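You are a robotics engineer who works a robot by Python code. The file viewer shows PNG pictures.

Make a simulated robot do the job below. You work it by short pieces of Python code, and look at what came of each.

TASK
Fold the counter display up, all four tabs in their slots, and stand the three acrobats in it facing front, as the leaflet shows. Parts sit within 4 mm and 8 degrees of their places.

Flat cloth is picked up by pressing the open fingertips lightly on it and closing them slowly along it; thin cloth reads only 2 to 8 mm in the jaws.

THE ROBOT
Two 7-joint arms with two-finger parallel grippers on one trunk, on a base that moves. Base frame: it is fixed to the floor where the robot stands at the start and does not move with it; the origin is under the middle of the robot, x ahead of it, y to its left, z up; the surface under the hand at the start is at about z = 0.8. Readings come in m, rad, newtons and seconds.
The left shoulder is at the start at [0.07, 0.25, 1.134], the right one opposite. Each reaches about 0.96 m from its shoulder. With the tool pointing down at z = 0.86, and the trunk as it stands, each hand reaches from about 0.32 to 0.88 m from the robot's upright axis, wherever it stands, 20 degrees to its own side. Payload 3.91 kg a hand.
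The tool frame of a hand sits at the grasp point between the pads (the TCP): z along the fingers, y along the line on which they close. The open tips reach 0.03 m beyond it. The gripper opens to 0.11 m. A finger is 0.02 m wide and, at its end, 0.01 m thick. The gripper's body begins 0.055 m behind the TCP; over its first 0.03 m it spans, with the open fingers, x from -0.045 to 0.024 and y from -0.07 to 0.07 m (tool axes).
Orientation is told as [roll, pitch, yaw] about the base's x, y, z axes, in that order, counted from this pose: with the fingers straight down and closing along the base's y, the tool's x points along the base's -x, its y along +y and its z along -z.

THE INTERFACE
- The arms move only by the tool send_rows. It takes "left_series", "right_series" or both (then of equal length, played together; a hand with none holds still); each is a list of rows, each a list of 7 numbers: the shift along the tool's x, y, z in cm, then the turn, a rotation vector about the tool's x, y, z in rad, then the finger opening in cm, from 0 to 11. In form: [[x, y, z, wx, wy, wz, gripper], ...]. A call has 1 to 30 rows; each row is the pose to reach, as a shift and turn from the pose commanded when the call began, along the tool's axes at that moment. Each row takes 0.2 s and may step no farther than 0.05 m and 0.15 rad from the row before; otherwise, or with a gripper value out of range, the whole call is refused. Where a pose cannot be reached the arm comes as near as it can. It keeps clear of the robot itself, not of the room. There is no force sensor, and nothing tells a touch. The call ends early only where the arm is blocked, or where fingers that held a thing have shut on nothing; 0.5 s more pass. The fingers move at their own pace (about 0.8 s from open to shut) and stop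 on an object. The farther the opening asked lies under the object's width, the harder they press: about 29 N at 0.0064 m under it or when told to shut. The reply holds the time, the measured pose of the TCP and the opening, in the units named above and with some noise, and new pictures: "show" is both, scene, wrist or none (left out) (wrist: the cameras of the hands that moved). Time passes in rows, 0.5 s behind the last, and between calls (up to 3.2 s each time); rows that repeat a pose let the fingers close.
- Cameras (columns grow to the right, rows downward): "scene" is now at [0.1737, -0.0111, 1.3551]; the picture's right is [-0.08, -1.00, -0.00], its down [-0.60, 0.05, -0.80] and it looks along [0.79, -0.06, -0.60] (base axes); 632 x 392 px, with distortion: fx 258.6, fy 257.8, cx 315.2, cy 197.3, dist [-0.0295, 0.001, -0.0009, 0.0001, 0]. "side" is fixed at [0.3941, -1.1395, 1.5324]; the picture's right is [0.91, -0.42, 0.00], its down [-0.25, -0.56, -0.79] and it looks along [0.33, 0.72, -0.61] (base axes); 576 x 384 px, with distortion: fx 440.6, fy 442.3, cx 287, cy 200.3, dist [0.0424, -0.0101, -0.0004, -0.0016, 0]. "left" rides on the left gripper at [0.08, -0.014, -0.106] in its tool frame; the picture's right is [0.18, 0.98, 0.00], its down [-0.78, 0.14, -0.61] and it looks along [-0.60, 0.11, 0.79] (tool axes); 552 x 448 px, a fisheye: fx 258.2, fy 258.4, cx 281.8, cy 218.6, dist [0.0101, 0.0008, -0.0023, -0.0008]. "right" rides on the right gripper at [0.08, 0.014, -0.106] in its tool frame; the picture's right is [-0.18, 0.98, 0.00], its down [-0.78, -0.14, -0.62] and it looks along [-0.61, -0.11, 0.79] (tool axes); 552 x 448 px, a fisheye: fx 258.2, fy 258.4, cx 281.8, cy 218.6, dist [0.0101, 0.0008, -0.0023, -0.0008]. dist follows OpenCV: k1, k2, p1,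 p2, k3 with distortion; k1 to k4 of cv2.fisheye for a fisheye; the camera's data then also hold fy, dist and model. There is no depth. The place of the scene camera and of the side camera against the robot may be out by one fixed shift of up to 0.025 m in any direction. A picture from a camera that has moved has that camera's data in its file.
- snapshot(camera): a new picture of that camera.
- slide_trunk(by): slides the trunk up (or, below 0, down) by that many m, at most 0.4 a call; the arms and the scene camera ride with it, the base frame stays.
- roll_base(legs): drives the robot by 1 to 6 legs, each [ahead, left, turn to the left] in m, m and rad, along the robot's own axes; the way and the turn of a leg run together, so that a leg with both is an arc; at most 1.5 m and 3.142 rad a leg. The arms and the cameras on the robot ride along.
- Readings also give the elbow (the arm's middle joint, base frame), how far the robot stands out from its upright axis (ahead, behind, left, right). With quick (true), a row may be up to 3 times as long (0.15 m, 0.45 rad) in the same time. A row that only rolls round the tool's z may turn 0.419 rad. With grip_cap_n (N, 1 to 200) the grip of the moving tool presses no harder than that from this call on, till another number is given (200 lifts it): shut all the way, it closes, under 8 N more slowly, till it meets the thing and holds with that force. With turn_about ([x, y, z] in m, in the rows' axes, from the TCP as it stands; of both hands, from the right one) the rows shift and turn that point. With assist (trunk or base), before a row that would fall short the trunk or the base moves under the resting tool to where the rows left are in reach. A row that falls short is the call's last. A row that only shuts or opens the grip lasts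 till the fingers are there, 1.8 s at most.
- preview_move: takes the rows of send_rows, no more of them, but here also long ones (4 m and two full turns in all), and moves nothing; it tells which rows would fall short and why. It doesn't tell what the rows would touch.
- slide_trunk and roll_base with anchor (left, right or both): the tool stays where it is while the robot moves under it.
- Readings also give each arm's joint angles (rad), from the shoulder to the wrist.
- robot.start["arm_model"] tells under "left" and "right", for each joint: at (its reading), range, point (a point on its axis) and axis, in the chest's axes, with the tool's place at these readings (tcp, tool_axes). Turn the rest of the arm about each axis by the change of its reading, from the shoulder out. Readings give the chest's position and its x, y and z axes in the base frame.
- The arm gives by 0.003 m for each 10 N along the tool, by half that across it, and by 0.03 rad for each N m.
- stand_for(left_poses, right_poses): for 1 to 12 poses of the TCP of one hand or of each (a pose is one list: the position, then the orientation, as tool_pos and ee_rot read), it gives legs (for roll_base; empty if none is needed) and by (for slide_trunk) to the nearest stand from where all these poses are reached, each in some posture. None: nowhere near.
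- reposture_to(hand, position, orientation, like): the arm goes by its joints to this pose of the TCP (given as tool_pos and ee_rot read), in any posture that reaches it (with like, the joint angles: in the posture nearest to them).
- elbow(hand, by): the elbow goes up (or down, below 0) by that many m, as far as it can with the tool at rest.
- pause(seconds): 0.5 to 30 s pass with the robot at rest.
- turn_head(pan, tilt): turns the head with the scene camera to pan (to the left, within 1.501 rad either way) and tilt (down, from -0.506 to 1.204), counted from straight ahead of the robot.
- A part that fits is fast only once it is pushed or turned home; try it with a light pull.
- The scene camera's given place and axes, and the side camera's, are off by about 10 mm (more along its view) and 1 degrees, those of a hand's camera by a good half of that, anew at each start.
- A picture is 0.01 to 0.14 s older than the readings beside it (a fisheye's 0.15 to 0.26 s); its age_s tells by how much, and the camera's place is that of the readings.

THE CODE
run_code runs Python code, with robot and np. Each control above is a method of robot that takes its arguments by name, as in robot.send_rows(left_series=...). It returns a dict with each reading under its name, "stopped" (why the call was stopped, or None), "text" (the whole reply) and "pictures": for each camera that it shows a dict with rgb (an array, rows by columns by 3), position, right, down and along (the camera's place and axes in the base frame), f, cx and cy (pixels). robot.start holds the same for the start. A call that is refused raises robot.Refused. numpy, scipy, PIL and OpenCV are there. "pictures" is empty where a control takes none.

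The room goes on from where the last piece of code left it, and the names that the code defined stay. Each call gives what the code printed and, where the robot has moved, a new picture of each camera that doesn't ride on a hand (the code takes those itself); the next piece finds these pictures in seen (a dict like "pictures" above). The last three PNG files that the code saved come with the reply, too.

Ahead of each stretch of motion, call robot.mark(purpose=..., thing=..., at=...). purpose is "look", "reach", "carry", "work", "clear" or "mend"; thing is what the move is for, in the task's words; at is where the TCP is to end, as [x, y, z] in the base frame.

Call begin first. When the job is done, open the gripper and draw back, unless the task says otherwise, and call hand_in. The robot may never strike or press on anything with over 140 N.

Request:
begin()

```text
The code runs in /workdir/runs/start0.
t: 0.0
left_tool_pos: [0.5529, -0.0278, 1.04]
left_ee_rot: [0.0, 0.001, -0.003]
left_opening: 0.1098
left_joint angles: [1.576, 0.232, -1.323, 1.614, -1.557, 1.817, -1.756]
left_elbow: [0.4636, 0.324, 1.1407]
right_tool_pos: [0.4446, -0.3644, 1.0836]
right_ee_rot: [0.0, 0.003, -0.001]
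right_opening: 0.1099
right_joint angles: [1.375, 1.21, -0.911, 2.119, -1.374, 2.011, -2.211]
right_elbow: [0.2262, -0.6189, 1.1157]
trunk travel left (down, up): [-0.569, 0.371]
robot x, y, heading: [-0.0005, 0.0031, -0.002]
stands out: [0.599, 0.29, 0.392, 0.702]
chest position: [0.0054, -0.0025, 1.1324]
chest axes: [[1.0, 0.0, -0.0037], [0.0, 1.0, 0.0015], [0.0037, -0.0015, 1.0]]
head pan, tilt: [-0.077, 0.644]
at 0 s; pictures: scene, side
```

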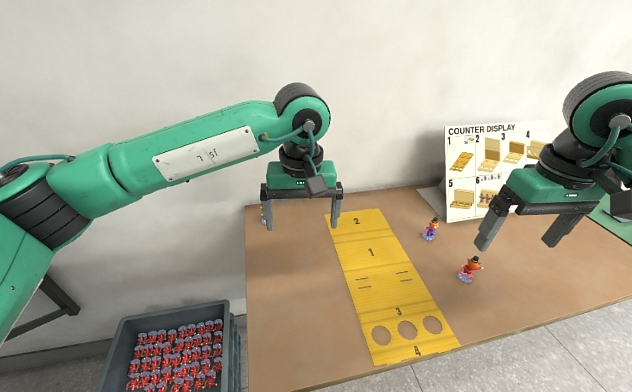

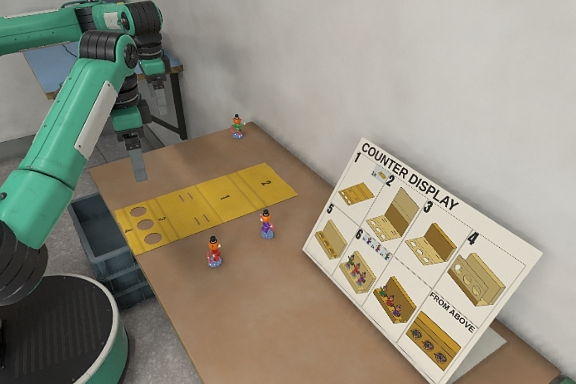

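```python
from PIL import Image
import cv2
print(robot.start.keys())
print(robot.start["arm_model"])
P={}
for c in ["scene","side","left","right"]:
    r=robot.snapshot(camera=c)
    P[c]=r["pictures"][c]
    print(c,{k:v for k,v in P[c].items() if k!="rgb"})
def save(img,name,s=2,box=None):
    im=Image.fromarray(img)
    if box: im=im.crop(box)
    im=im.resize((int(im.width*s),int(im.height*s)),Image.LANCZOS)
    im.save(name)
save(P["side"]["rgb"],"a.png",5,(295,130,550,384))
save(P["left"]["rgb"],"b.png",2)
save(P["right"]["rgb"],"c.png",2)
```

```text
dict_keys(['stopped', 'text', 't', 'left_tool_pos', 'left_ee_rot', 'left_opening', 'left_joint angles', 'left_elbow', 'right_tool_pos', 'right_ee_rot', 'right_opening', 'right_joint angles', 'right_elbow', 'trunk travel left (down, up)', 'robot x, y, heading', 'stands out', 'chest position', 'chest axes', 'head pan, tilt', 'pictures', 'arm_model'])
{'left': {'at': [1.57638, 0.23195, -1.32383, 1.61513, -1.55683, 1.81759, -1.75598], 'range': [[-1.15192, 2.96706], [-0.40143, 2.56563], [-2.56563, 2.56563], [0.03491, 2.51327], [-2.86234, 2.86234], [-2.00713, 2.00713], [-3.00197, 3.00197]], 'point': [[0.0658, 0.1761, 0.0003], [0.0658, 0.2517, 0.0002], [0.1825, 0.2793, 0.0013], [0.4594, 0.3248, 0.0087], [0.5001, 0.2157, 0.0384], [0.5446, -0.0239, 0.1006], [0.545, -0.0241, 0.0456]], 'axis': [[0.0, -1.0, 0.0015], [-0.0094, 0.0015, 1.0], [-0.9732, -0.2298, -0.0088], [0.0653, -0.2394, -0.9687], [-0.1772, 0.9526, -0.2474], [0.9828, 0.1844, 0.0063], [-0.0067, 0.0019, 1.0]], 'slides': [False, False, False, False, False, False, False], 'tcp': [0.5459, -0.0243, -0.0894], 'tool_axes': [[-1.0, -0.0003, -0.0067], [-0.0002, 1.0, -0.0019], [0.0067, -0.0019, -1.0]]}, 'right': {'at': [1.37497, 1.20899, -0.91089, 2.11848, -1.37392, 2.01027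, -2.21168], 'range': [[-1.15192, 2.96706], [-0.40143, 2.56563], [-2.56563, 2.56563], [0.03491, 2.51327], [-2.86234, 2.86234], [-2.00713, 2.00713], [-3.00197, 3.00197]], 'point': [[0.0658, -0.1727, 0.0008], [0.0658, -0.2483, 0.001], [0.1075, -0.3605, -0.007], [0.2216, -0.6168, -0.0163], [0.3, -0.5439, 0.038], [0.4355, -0.3611, 0.1455], [0.4358, -0.3612, 0.0905]], 'axis': [[0.0, -1.0, 0.0015], [-0.1908, -0.0015, -0.9816], [0.3475, -0.9353, -0.0662], [-0.412, -0.2157, 0.8853], [0.5382, 0.7264, 0.4275], [-0.8016, 0.5978, -0.0065], [0.0065, -0.0021, -1.0]], 'slides': [False, False, False, False, False, False, False], 'tcp': [0.4367, -0.3615, -0.0445], 'tool_axes': [[-1.0, -0.0002, -0.0065], [-0.0001, 1.0, -0.0021], [0.0065, -0.0021, -1.0]]}}
scene {'position': array([ 0.1737, -0.0111,  1.3551]), 'right': array([-0.0763, -0.9971, -0.0012]), 'down': array([-0.6023,  0.0471, -0.7969]), 'along': array([ 0.7946, -0.0601, -0.6041]), 'f': 258.6, 'cx': 315.2, 'cy': 197.3, 'fy': 257.8, 'dist': array([-0.0295,  0.001 , -0.0009,  0.0001,  0.    ]), 'model': 'radial', 'age_s': 0.115}
side {'position': array([ 0.3941, -1.1395,  1.5324]), 'right': array([ 0.9096, -0.4155,  0.    ]), 'down': array([-0.2544, -0.5569, -0.7907]), 'along': array([ 0.3285,  0.7192, -0.6122]), 'f': 440.6, 'cx': 287.0, 'cy': 200.3, 'fy': 442.3, 'dist': array([ 0.0424, -0.0101, -0.0004, -0.0016,  0.    ]), 'model': 'radial', 'age_s': 0.116}
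left {'position': array([ 0.4747, -0.0406,  1.1457]), 'right': array([-1.783e-01,  9.839e-01,  4.000e-04]), 'down': array([0.7762, 0.1404, 0.6147]), 'along': array([ 0.6047,  0.1099, -0.7887]), 'f': 258.2, 'cx': 281.8, 'cy': 218.6, 'fy': 258.4, 'dist': array([ 0.0101,  0.0008, -0.0023, -0.0008]), 'model': 'fisheye', 'age_s': 0.247}
right {'position': array([ 0.3649, -0.3512,  1.1915]), 'right': array([0.1791, 0.9838, 0.0013]), 'down': array([ 0.7769, -0.1423,  0.6133]), 'along': array([ 0.6036, -0.1089, -0.7898]), 'f': 258.2, 'cx': 281.8, 'cy': 218.6, 'fy': 258.4, 'dist': array([ 0.0101,  0.0008, -0.0023, -0.0008]), 'model': 'fisheye', 'age_s': 0.22}
at 0 s; pictures: a.png, b.png, c.png
```

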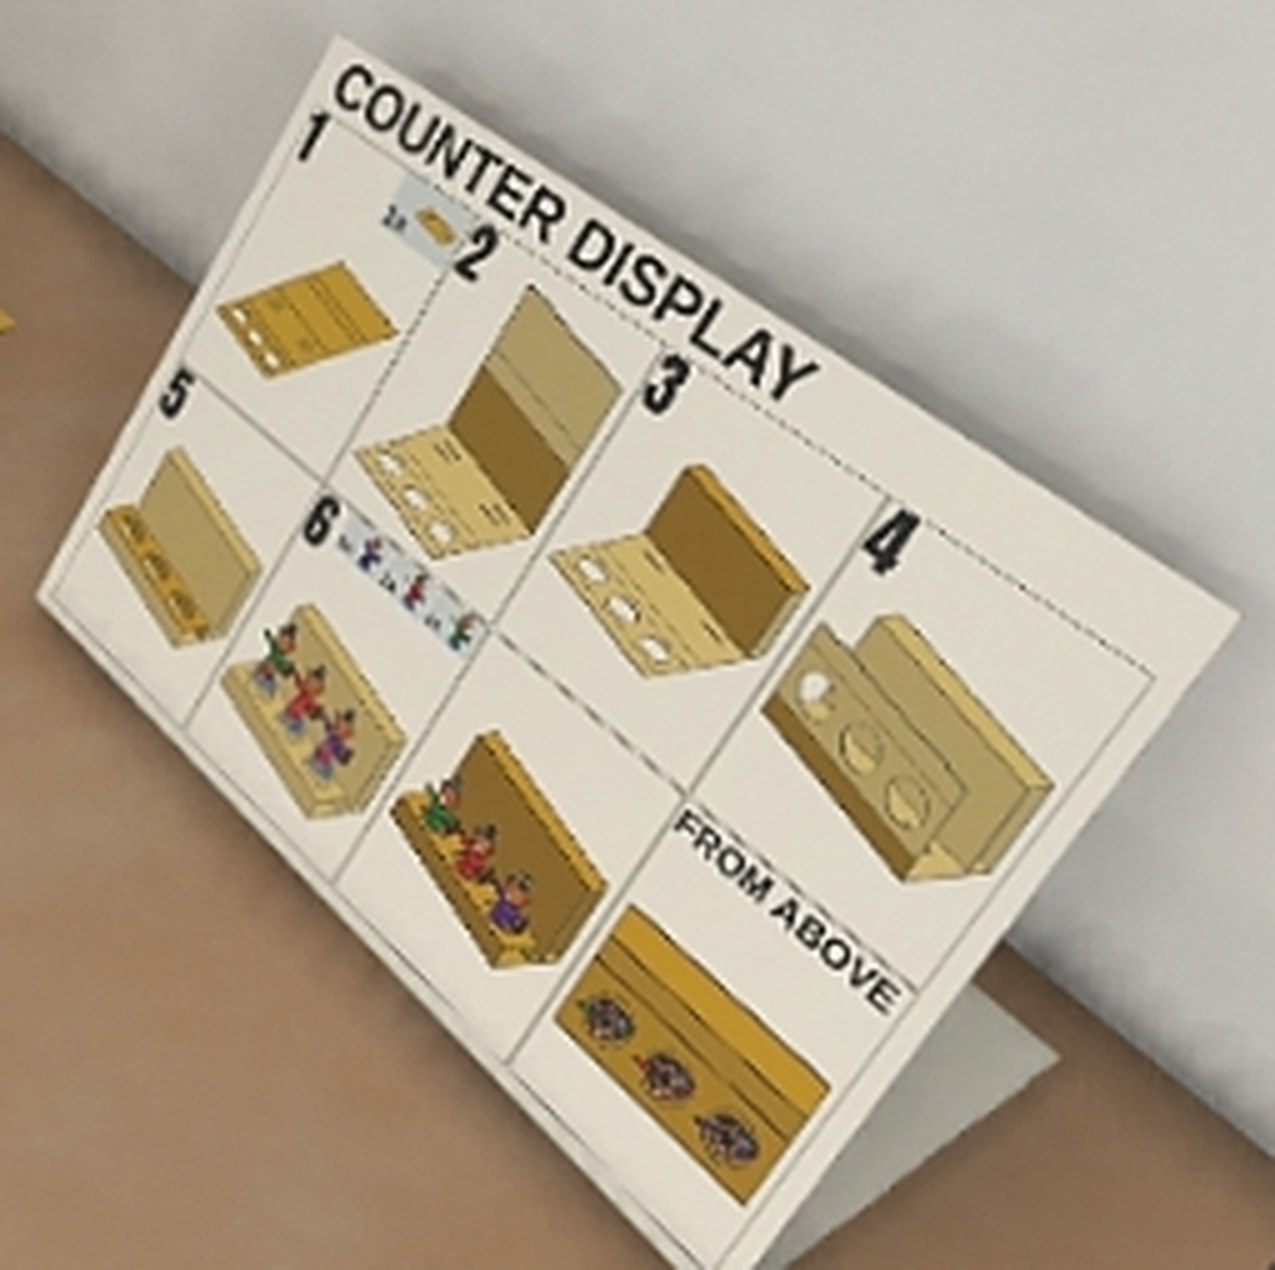

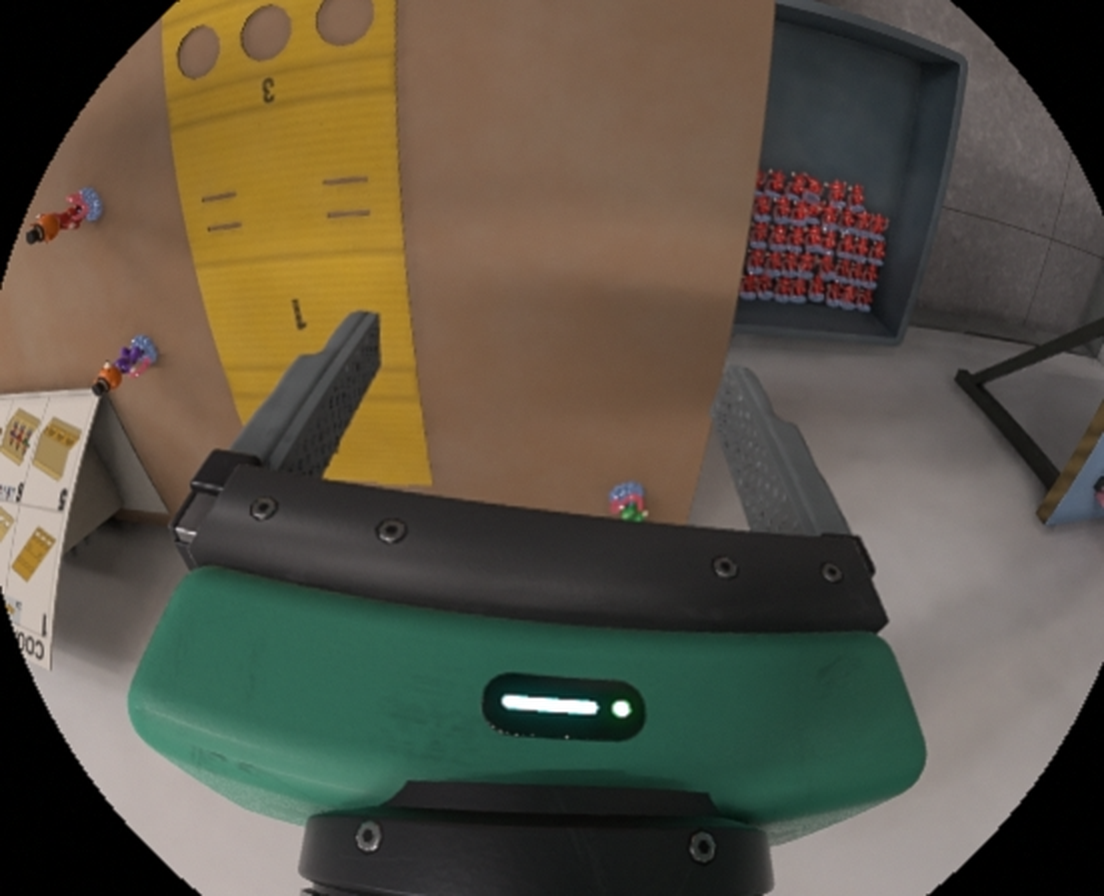

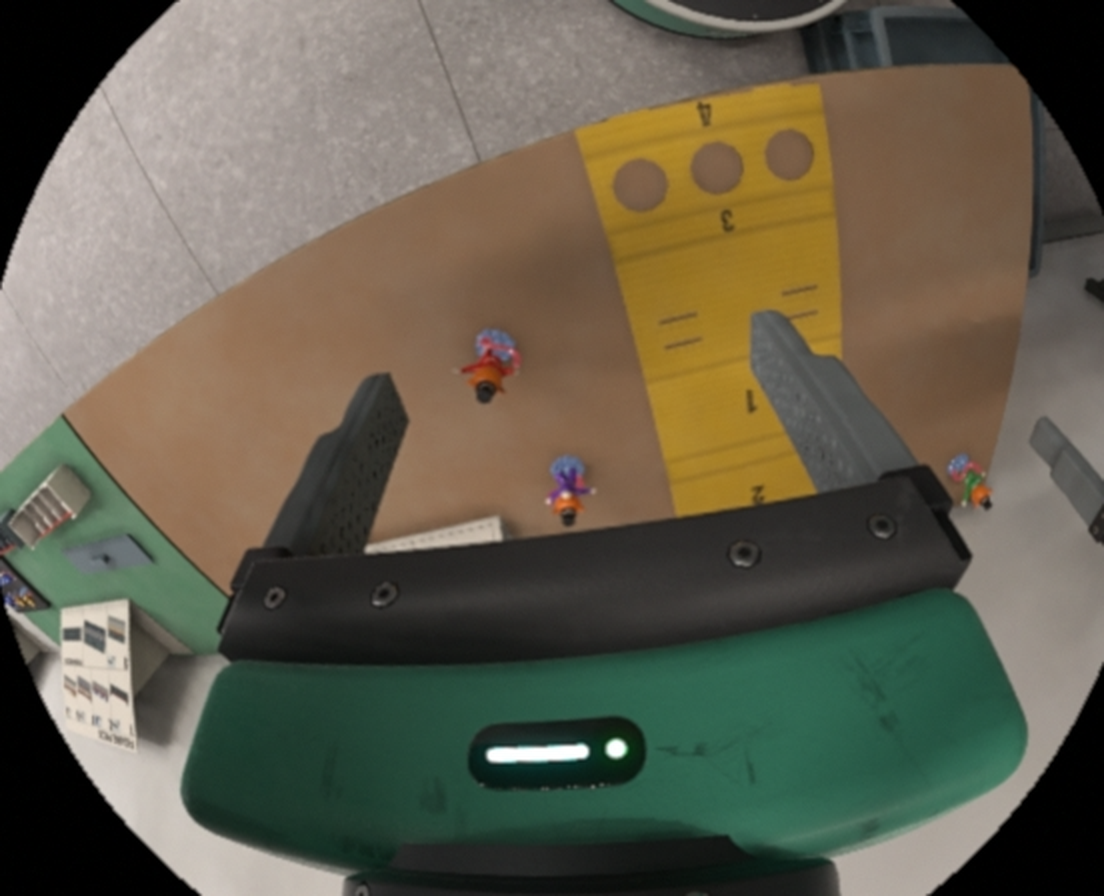

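```python
from scipy.spatial.transform import Rotation as Rot
def camR(c): return np.array([c["right"],c["down"],c["along"]])
def proj(c,X):
    X=np.atleast_2d(np.array(X,float))
    p=(X-c["position"])@camR(c).T
    d=c["dist"]
    if c["model"]=="fisheye":
        r=np.hypot(p[:,0],p[:,1]); th=np.arctan2(r,p[:,2])
        thd=th*(1+d[0]*th**2+d[1]*th**4+d[2]*th**6+d[3]*th**8)
        s=thd/np.maximum(r,1e-9)
        x=p[:,0]*s;y=p[:,1]*s
    else:
        a=p[:,0]/p[:,2];b=p[:,1]/p[:,2];r2=a*a+b*b
        k=1+d[0]*r2+d[1]*r2**2+d[4]*r2**3
        x=a*k+2*d[2]*a*b+d[3]*(r2+2*a*a); y=b*k+d[2]*(r2+2*b*b)+2*d[3]*a*b
    return np.stack([c["f"]*x+c["cx"],c["fy"]*y+c["cy"]],1)
def ray(c,uv):
    uv=np.atleast_2d(np.array(uv,float))
    K=np.array([[c["f"],0,c["cx"]],[0,c["fy"],c["cy"]],[0,0,1]])
    if c["model"]=="fisheye":
        x=(uv[:,0]-c["cx"])/c["f"];y=(uv[:,1]-c["cy"])/c["fy"];thd=np.hypot(x,y);th=thd.copy();d=c["dist"]
        for i in range(20): th=thd/(1+d[0]*th**2+d[1]*th**4+d[2]*th**6+d[3]*th**8)
        s=np.sin(th)/np.maximum(thd,1e-9)
        v=np.stack([x*s,y*s,np.cos(th)],1)
    else:
        n=cv2.undistortPoints(uv.reshape(-1,1,2),K,np.array(c["dist"])).reshape(-1,2)
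        v=np.c_[n,np.ones(len(n))]
    v=v@camR(c)
    return v/np.linalg.norm(v,axis=1)[:,None]
def onz(c,uv,z=0.8):
    v=ray(c,uv);t=(z-c["position"][2])/v[:,2]
    return c["position"]+v*t[:,None]
def tri(obs):
    A=np.zeros((3,3));b=np.zeros(3)
    for c,uv in obs:
        v=ray(c,uv)[0];M=np.eye(3)-np.outer(v,v);A+=M;b+=M@c["position"]
    X=np.linalg.solve(A,b)
    return X,[np.round(proj(c,X)[0]-uv,1) for c,uv in obs]
def plane_view(c,O,U,V,nu,nv,res):
    # image col along U, row along V
    uu,vv=np.meshgrid(np.arange(nu)*res,np.arange(nv)*res)
    X=np.array(O)+uu.reshape(-1,1)*np.array(U)+vv.reshape(-1,1)*np.array(V)
    p=proj(c,X).astype(np.float32)
    return cv2.remap(c["rgb"],p[:,0].reshape(nv,nu),p[:,1].reshape(nv,nu),cv2.INTER_CUBIC)
def top(c,x0,x1,y0,y1,z=0.8,res=0.001,grid=0.05):
    im=plane_view(c,[x1,y1,z],[0,-1,0],[-1,0,0],int((y1-y0)/res),int((x1-x0)/res),res).copy()
    if grid:
        for x in np.arange(np.ceil(x0/grid)*grid,x1,grid):
            r=int(round((x1-x)/res));cv2.line(im,(0,r),(12,r),(0,0,255),1);cv2.putText(im,"%.2f"%x,(14,r+4),0,0.4,(0,0,255))
        for y in np.arange(np.ceil(y0/grid)*grid,y1,grid):
            q=int(round((y1-y)/res));cv2.line(im,(q,0),(q,12),(0,0,255),1);cv2.putText(im,"%.2f"%y,(q-18,24),0,0.4,(0,0,255))
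    return im
def avg(cam,n=6):
    L=[robot.snapshot(camera=cam)["pictures"][cam] for i in range(n)]
    c=dict(L[-1]);c["rgb"]=np.mean([l["rgb"].astype(float) for l in L],0).round().astype(np.uint8)
    for k in ["position","right","down","along"]: c[k]=np.mean([l[k] for l in L],0)
    return c
P0={c:avg(c) for c in ["scene","side","left","right"]}
ims=[top(P0[c],0.3,1.05,-0.55,0.2) for c in ["scene","side","left","right"]]
Image.fromarray(np.vstack([np.hstack(ims[:2]),np.hstack(ims[2:])])).save("a.png")
save(P0["scene"]["rgb"],"b.png",5,(300,190,500,380))
save(P0["scene"]["rgb"],"c.png",8,(430,110,570,230))
```

```text
at 0 s; pictures: a.png, b.png, c.png
```

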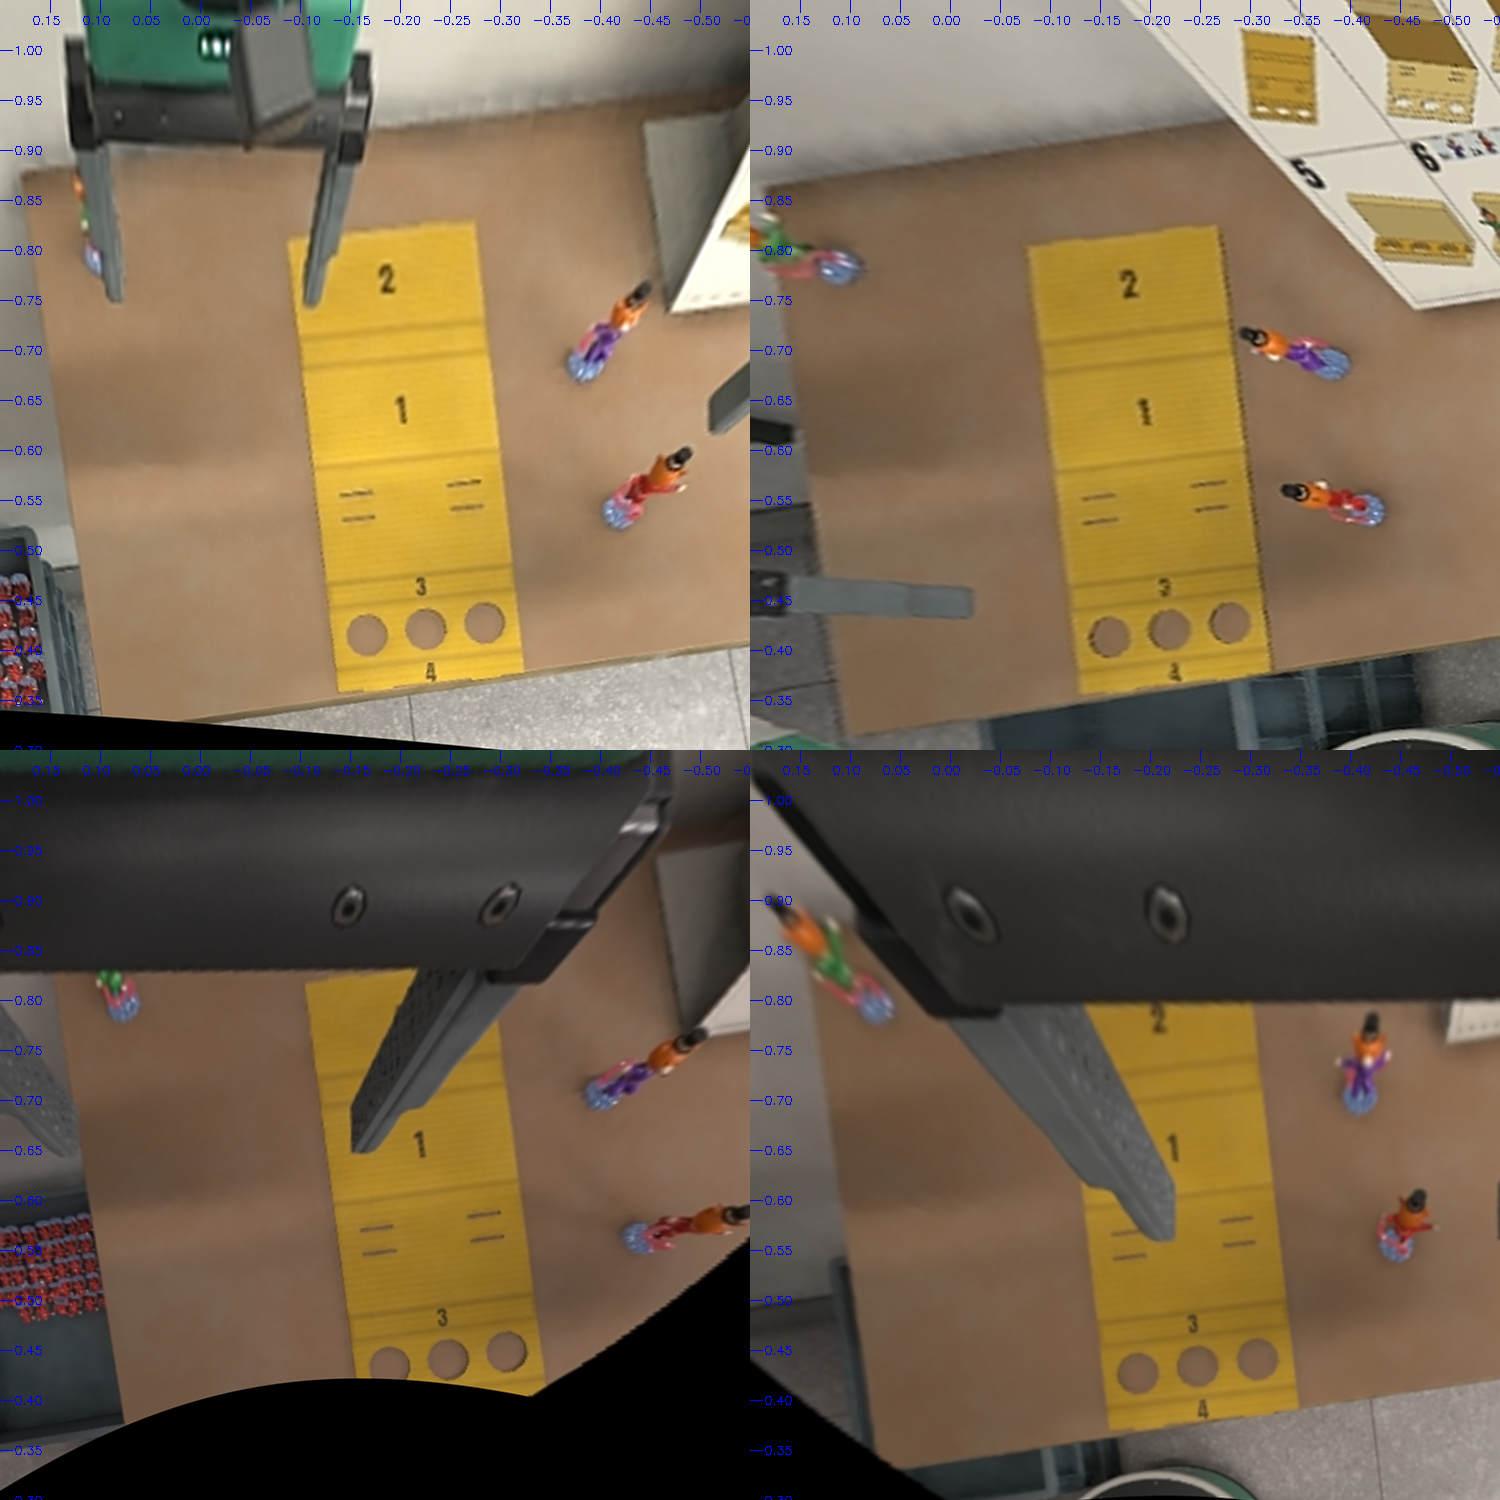

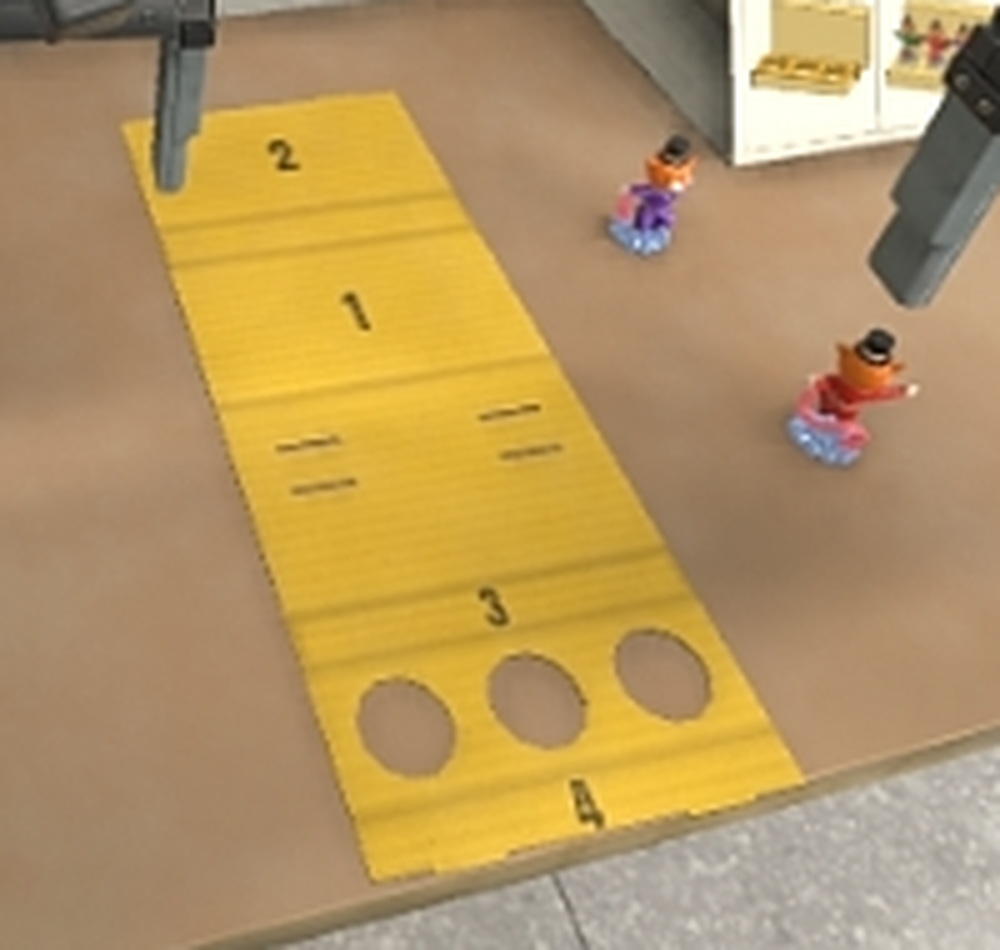

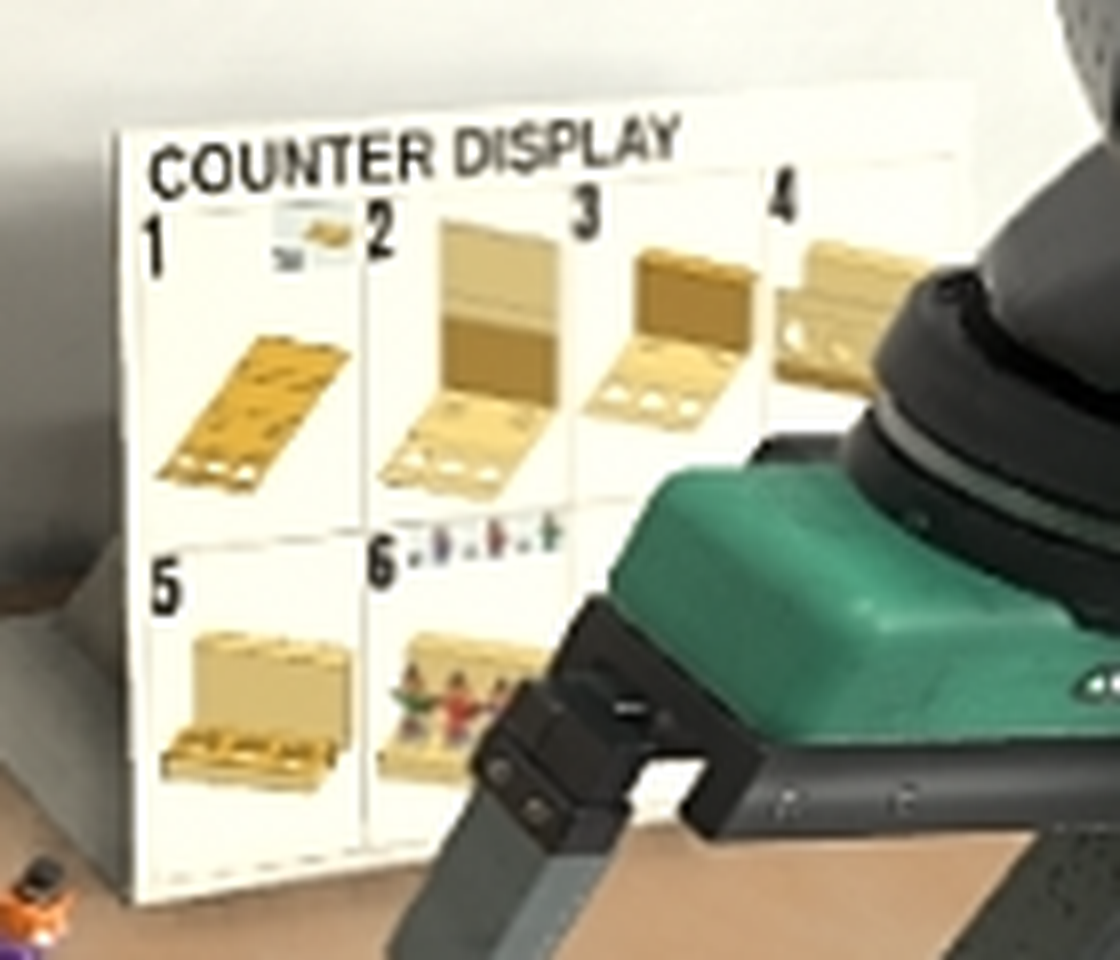

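```python
P0={c:avg(c,16) for c in ["scene","side","left","right"]}
s=P0["side"]["rgb"]
# leaflet corners
def S(x,y): return [295+x/5-0.4,130+y/5-0.4]
src=np.float32([S(318,110),S(1155,678),S(188,728),S(55,597)])
# use grid points: (col,row) of cell corners
src=np.float32([S(318,110),S(1155,678),S(508,1062),S(55,597),S(690,795),S(490,628),S(322,480)])
dst=np.float32([[0,0],[4,0],[3,2],[0,2],[3,1],[2,1],[1,1]])*[400,520]+[30,120]
H,_=cv2.findHomography(src,dst.astype(np.float32))
L=cv2.warpPerspective(s,H,(1660,1200),flags=cv2.INTER_LANCZOS4)
Image.fromarray(L).save("a.png")
im=top(P0["scene"],0.33,0.86,-0.36,-0.05,res=0.0004)
im2=top(P0["side"],0.33,0.86,-0.36,-0.05,res=0.0004)
Image.fromarray(np.hstack([im,im2])).save("b.png")
save(P0["side"]["rgb"],"c.png",7,(100,150,310,280))
```

```text
at 0 s; pictures: a.png, b.png, c.png
```

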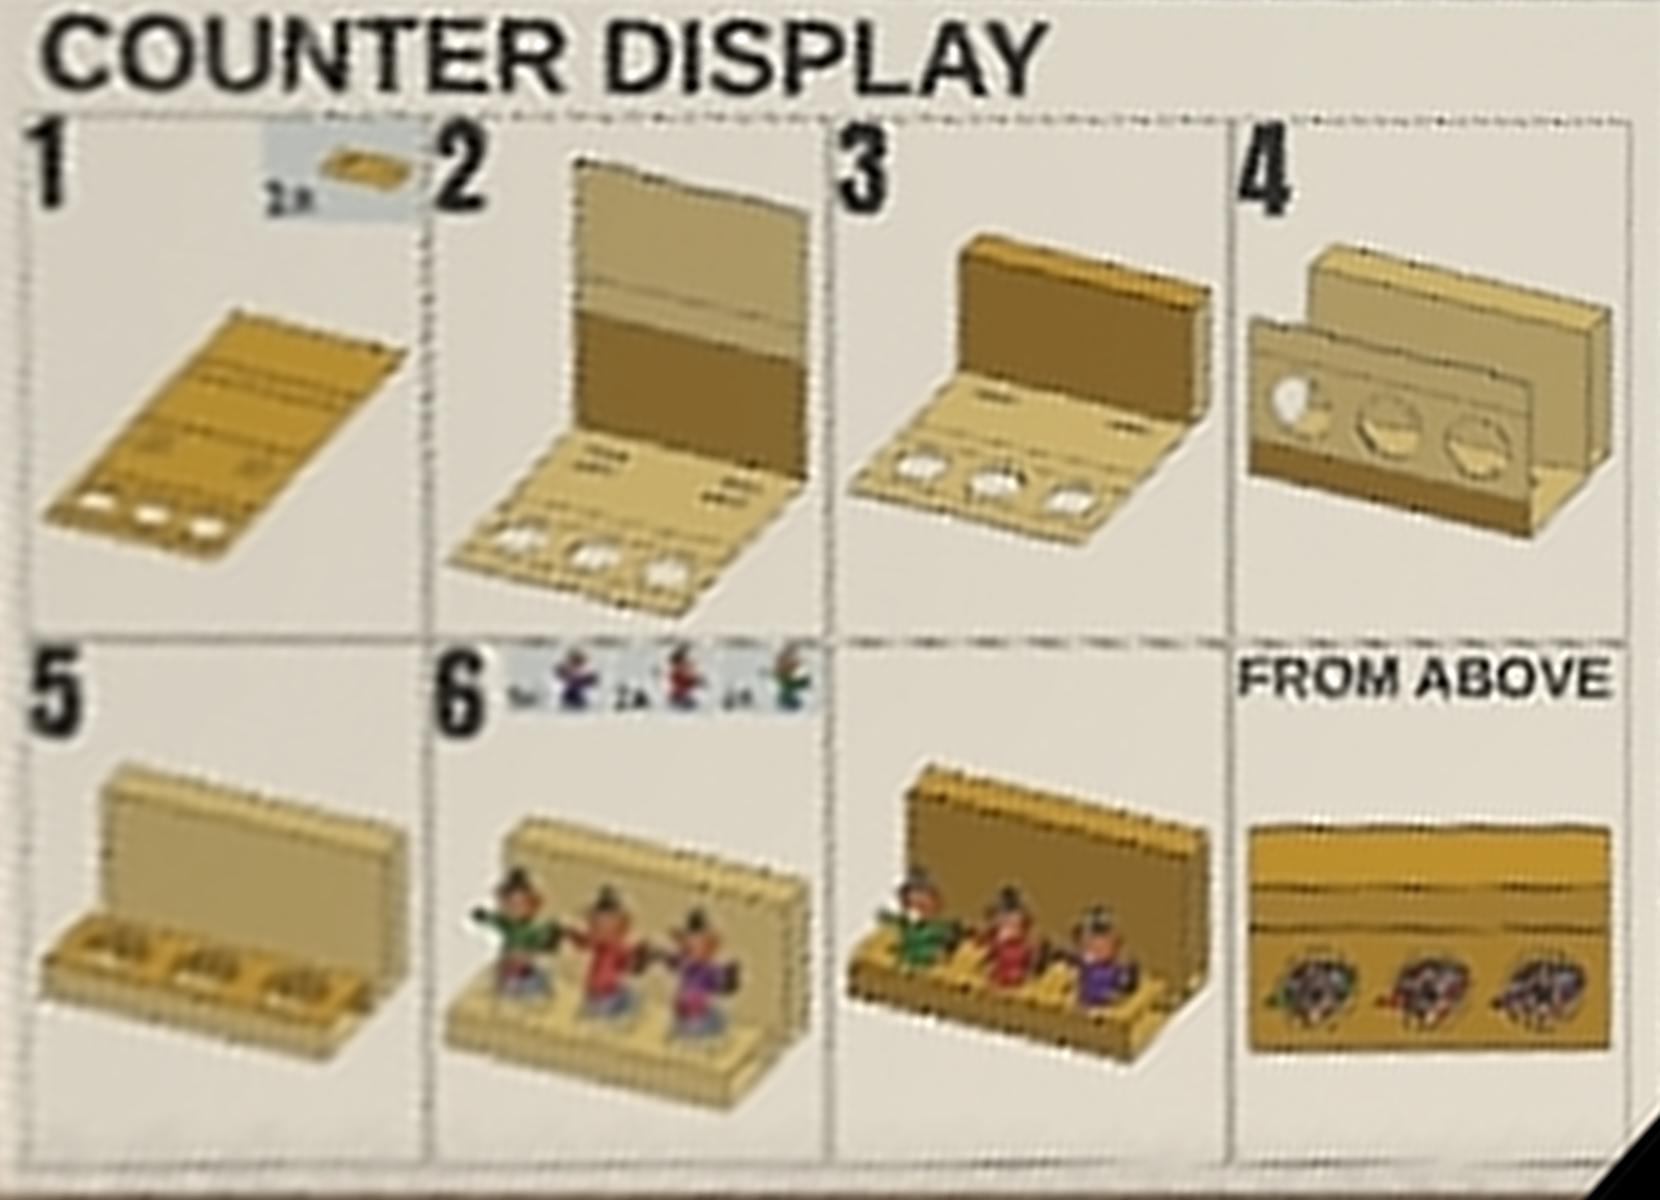

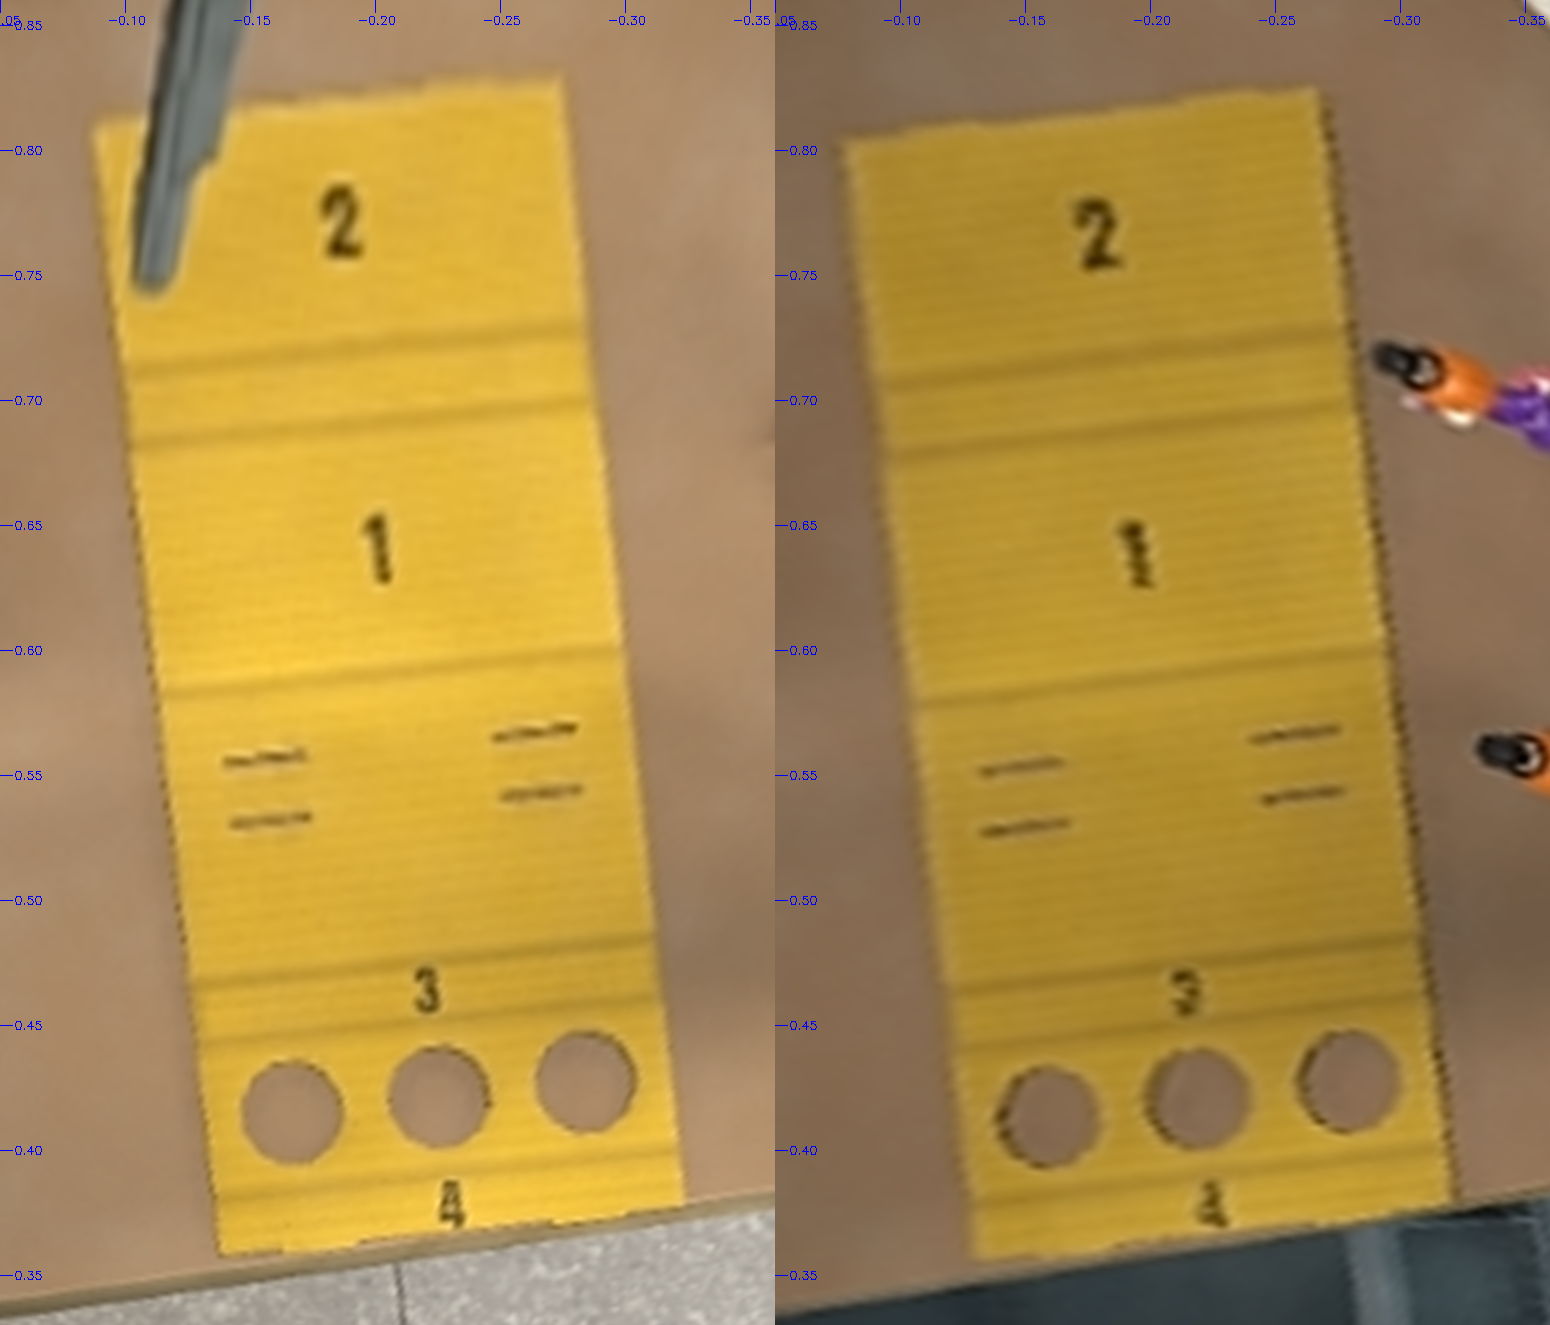

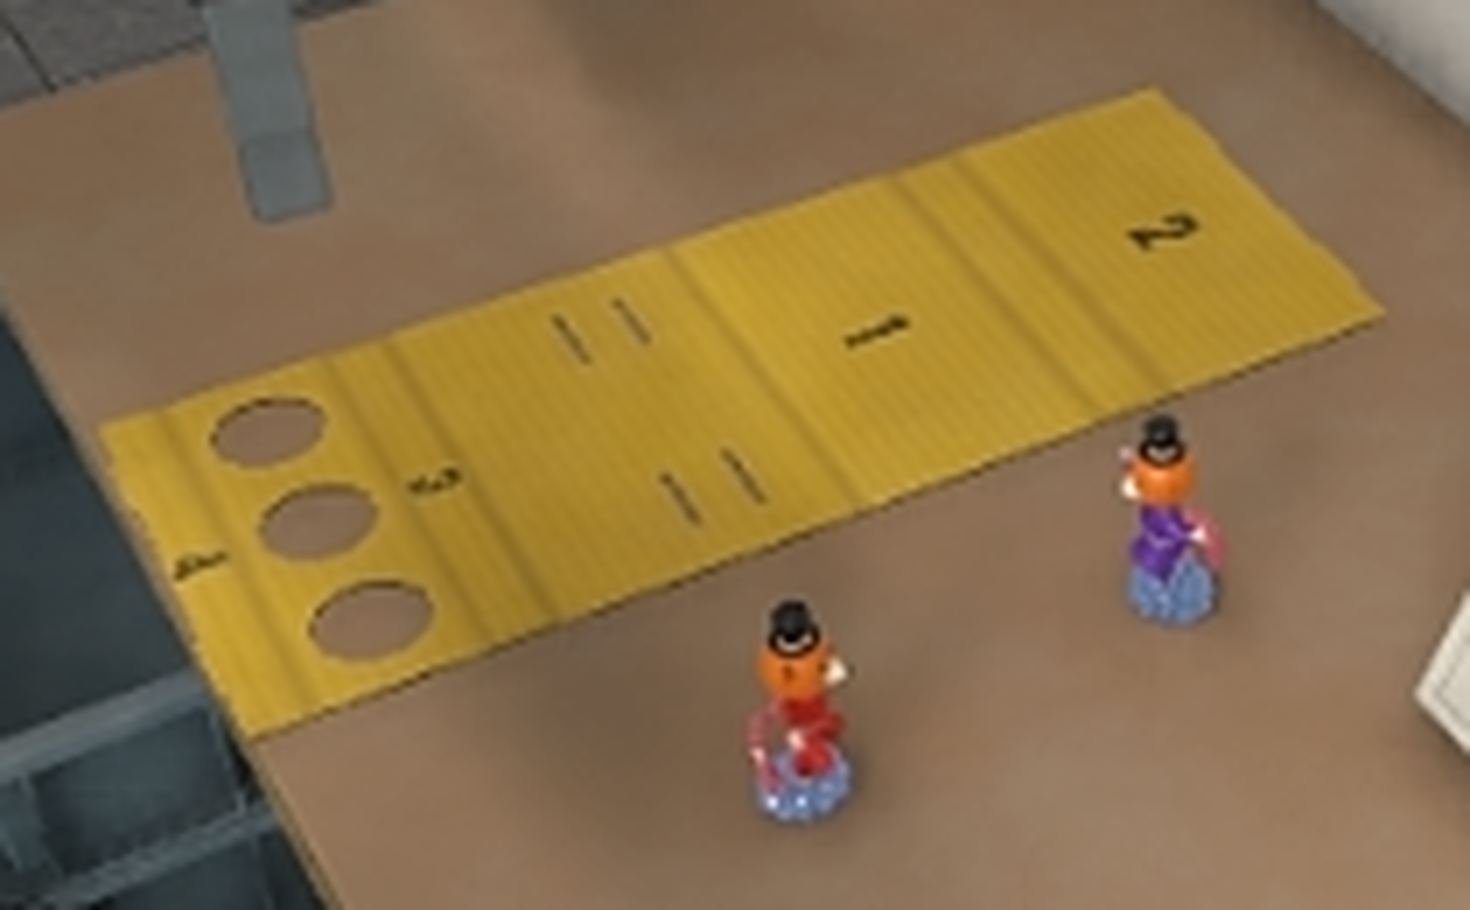

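```python
def crop(c,box,s,step=10):
    im=Image.fromarray(c["rgb"] if isinstance(c,dict) else c).crop(box)
    im=np.array(im.resize((im.width*s,im.height*s),Image.BICUBIC)).copy()
    for x in range(-(-box[0]//step)*step,box[2],step):
        q=int((x-box[0]+0.5)*s);cv2.line(im,(q,0),(q,8),(0,255,255),1);cv2.putText(im,str(x),(q-12,20),0,0.4,(0,255,255))
    for y in range(-(-box[1]//step)*step,box[3],step):
        q=int((y-box[1]+0.5)*s);cv2.line(im,(0,q),(8,q),(0,255,255),1);cv2.putText(im,str(y),(10,q+4),0,0.4,(0,255,255))
    return im
def out(name,*rows):
    R=[]
    for r in rows:
        if not isinstance(r,(list,tuple)): r=[r]
        h=max(i.shape[0] for i in r)
        R.append(np.hstack([np.pad(i,((0,h-i.shape[0]),(0,0),(0,0))) for i in r]))
    w=max(i.shape[1] for i in R)
    Image.fromarray(np.vstack([np.pad(i,((0,0),(0,w-i.shape[1]),(0,0))) for i in R])).save(name)
out("a.png",[crop(P0["left"],(140,145,210,215),10),crop(P0["left"],(345,170,415,240),10)],[crop(P0["right"],(145,175,215,245),10),crop(P0["right"],(365,145,435,215),10)])
out("b.png",[crop(P0["scene"],(250,180,350,240),12)],[crop(P0["scene"],(465,190,595,260),10)])
out("c.png",[crop(P0["side"],(100,60,190,190),9)])
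print(robot.start["text"])
```

```text
t: 0.0
left_tool_pos: [0.5529, -0.0278, 1.04]
left_ee_rot: [0.0, 0.001, -0.003]
left_opening: 0.1098
left_joint angles: [1.576, 0.232, -1.323, 1.614, -1.557, 1.817, -1.756]
left_elbow: [0.4636, 0.324, 1.1407]
right_tool_pos: [0.4446, -0.3644, 1.0836]
right_ee_rot: [0.0, 0.003, -0.001]
right_opening: 0.1099
right_joint angles: [1.375, 1.21, -0.911, 2.119, -1.374, 2.011, -2.211]
right_elbow: [0.2262, -0.6189, 1.1157]
trunk travel left (down, up): [-0.569, 0.371]
robot x, y, heading: [-0.0005, 0.0031, -0.002]
stands out: [0.599, 0.29, 0.392, 0.702]
chest position: [0.0054, -0.0025, 1.1324]
chest axes: [[1.0, 0.0, -0.0037], [0.0, 1.0, 0.0015], [0.0037, -0.0015, 1.0]]
head pan, tilt: [-0.077, 0.644]
at 0 s; pictures: a.png, b.png, c.png
```

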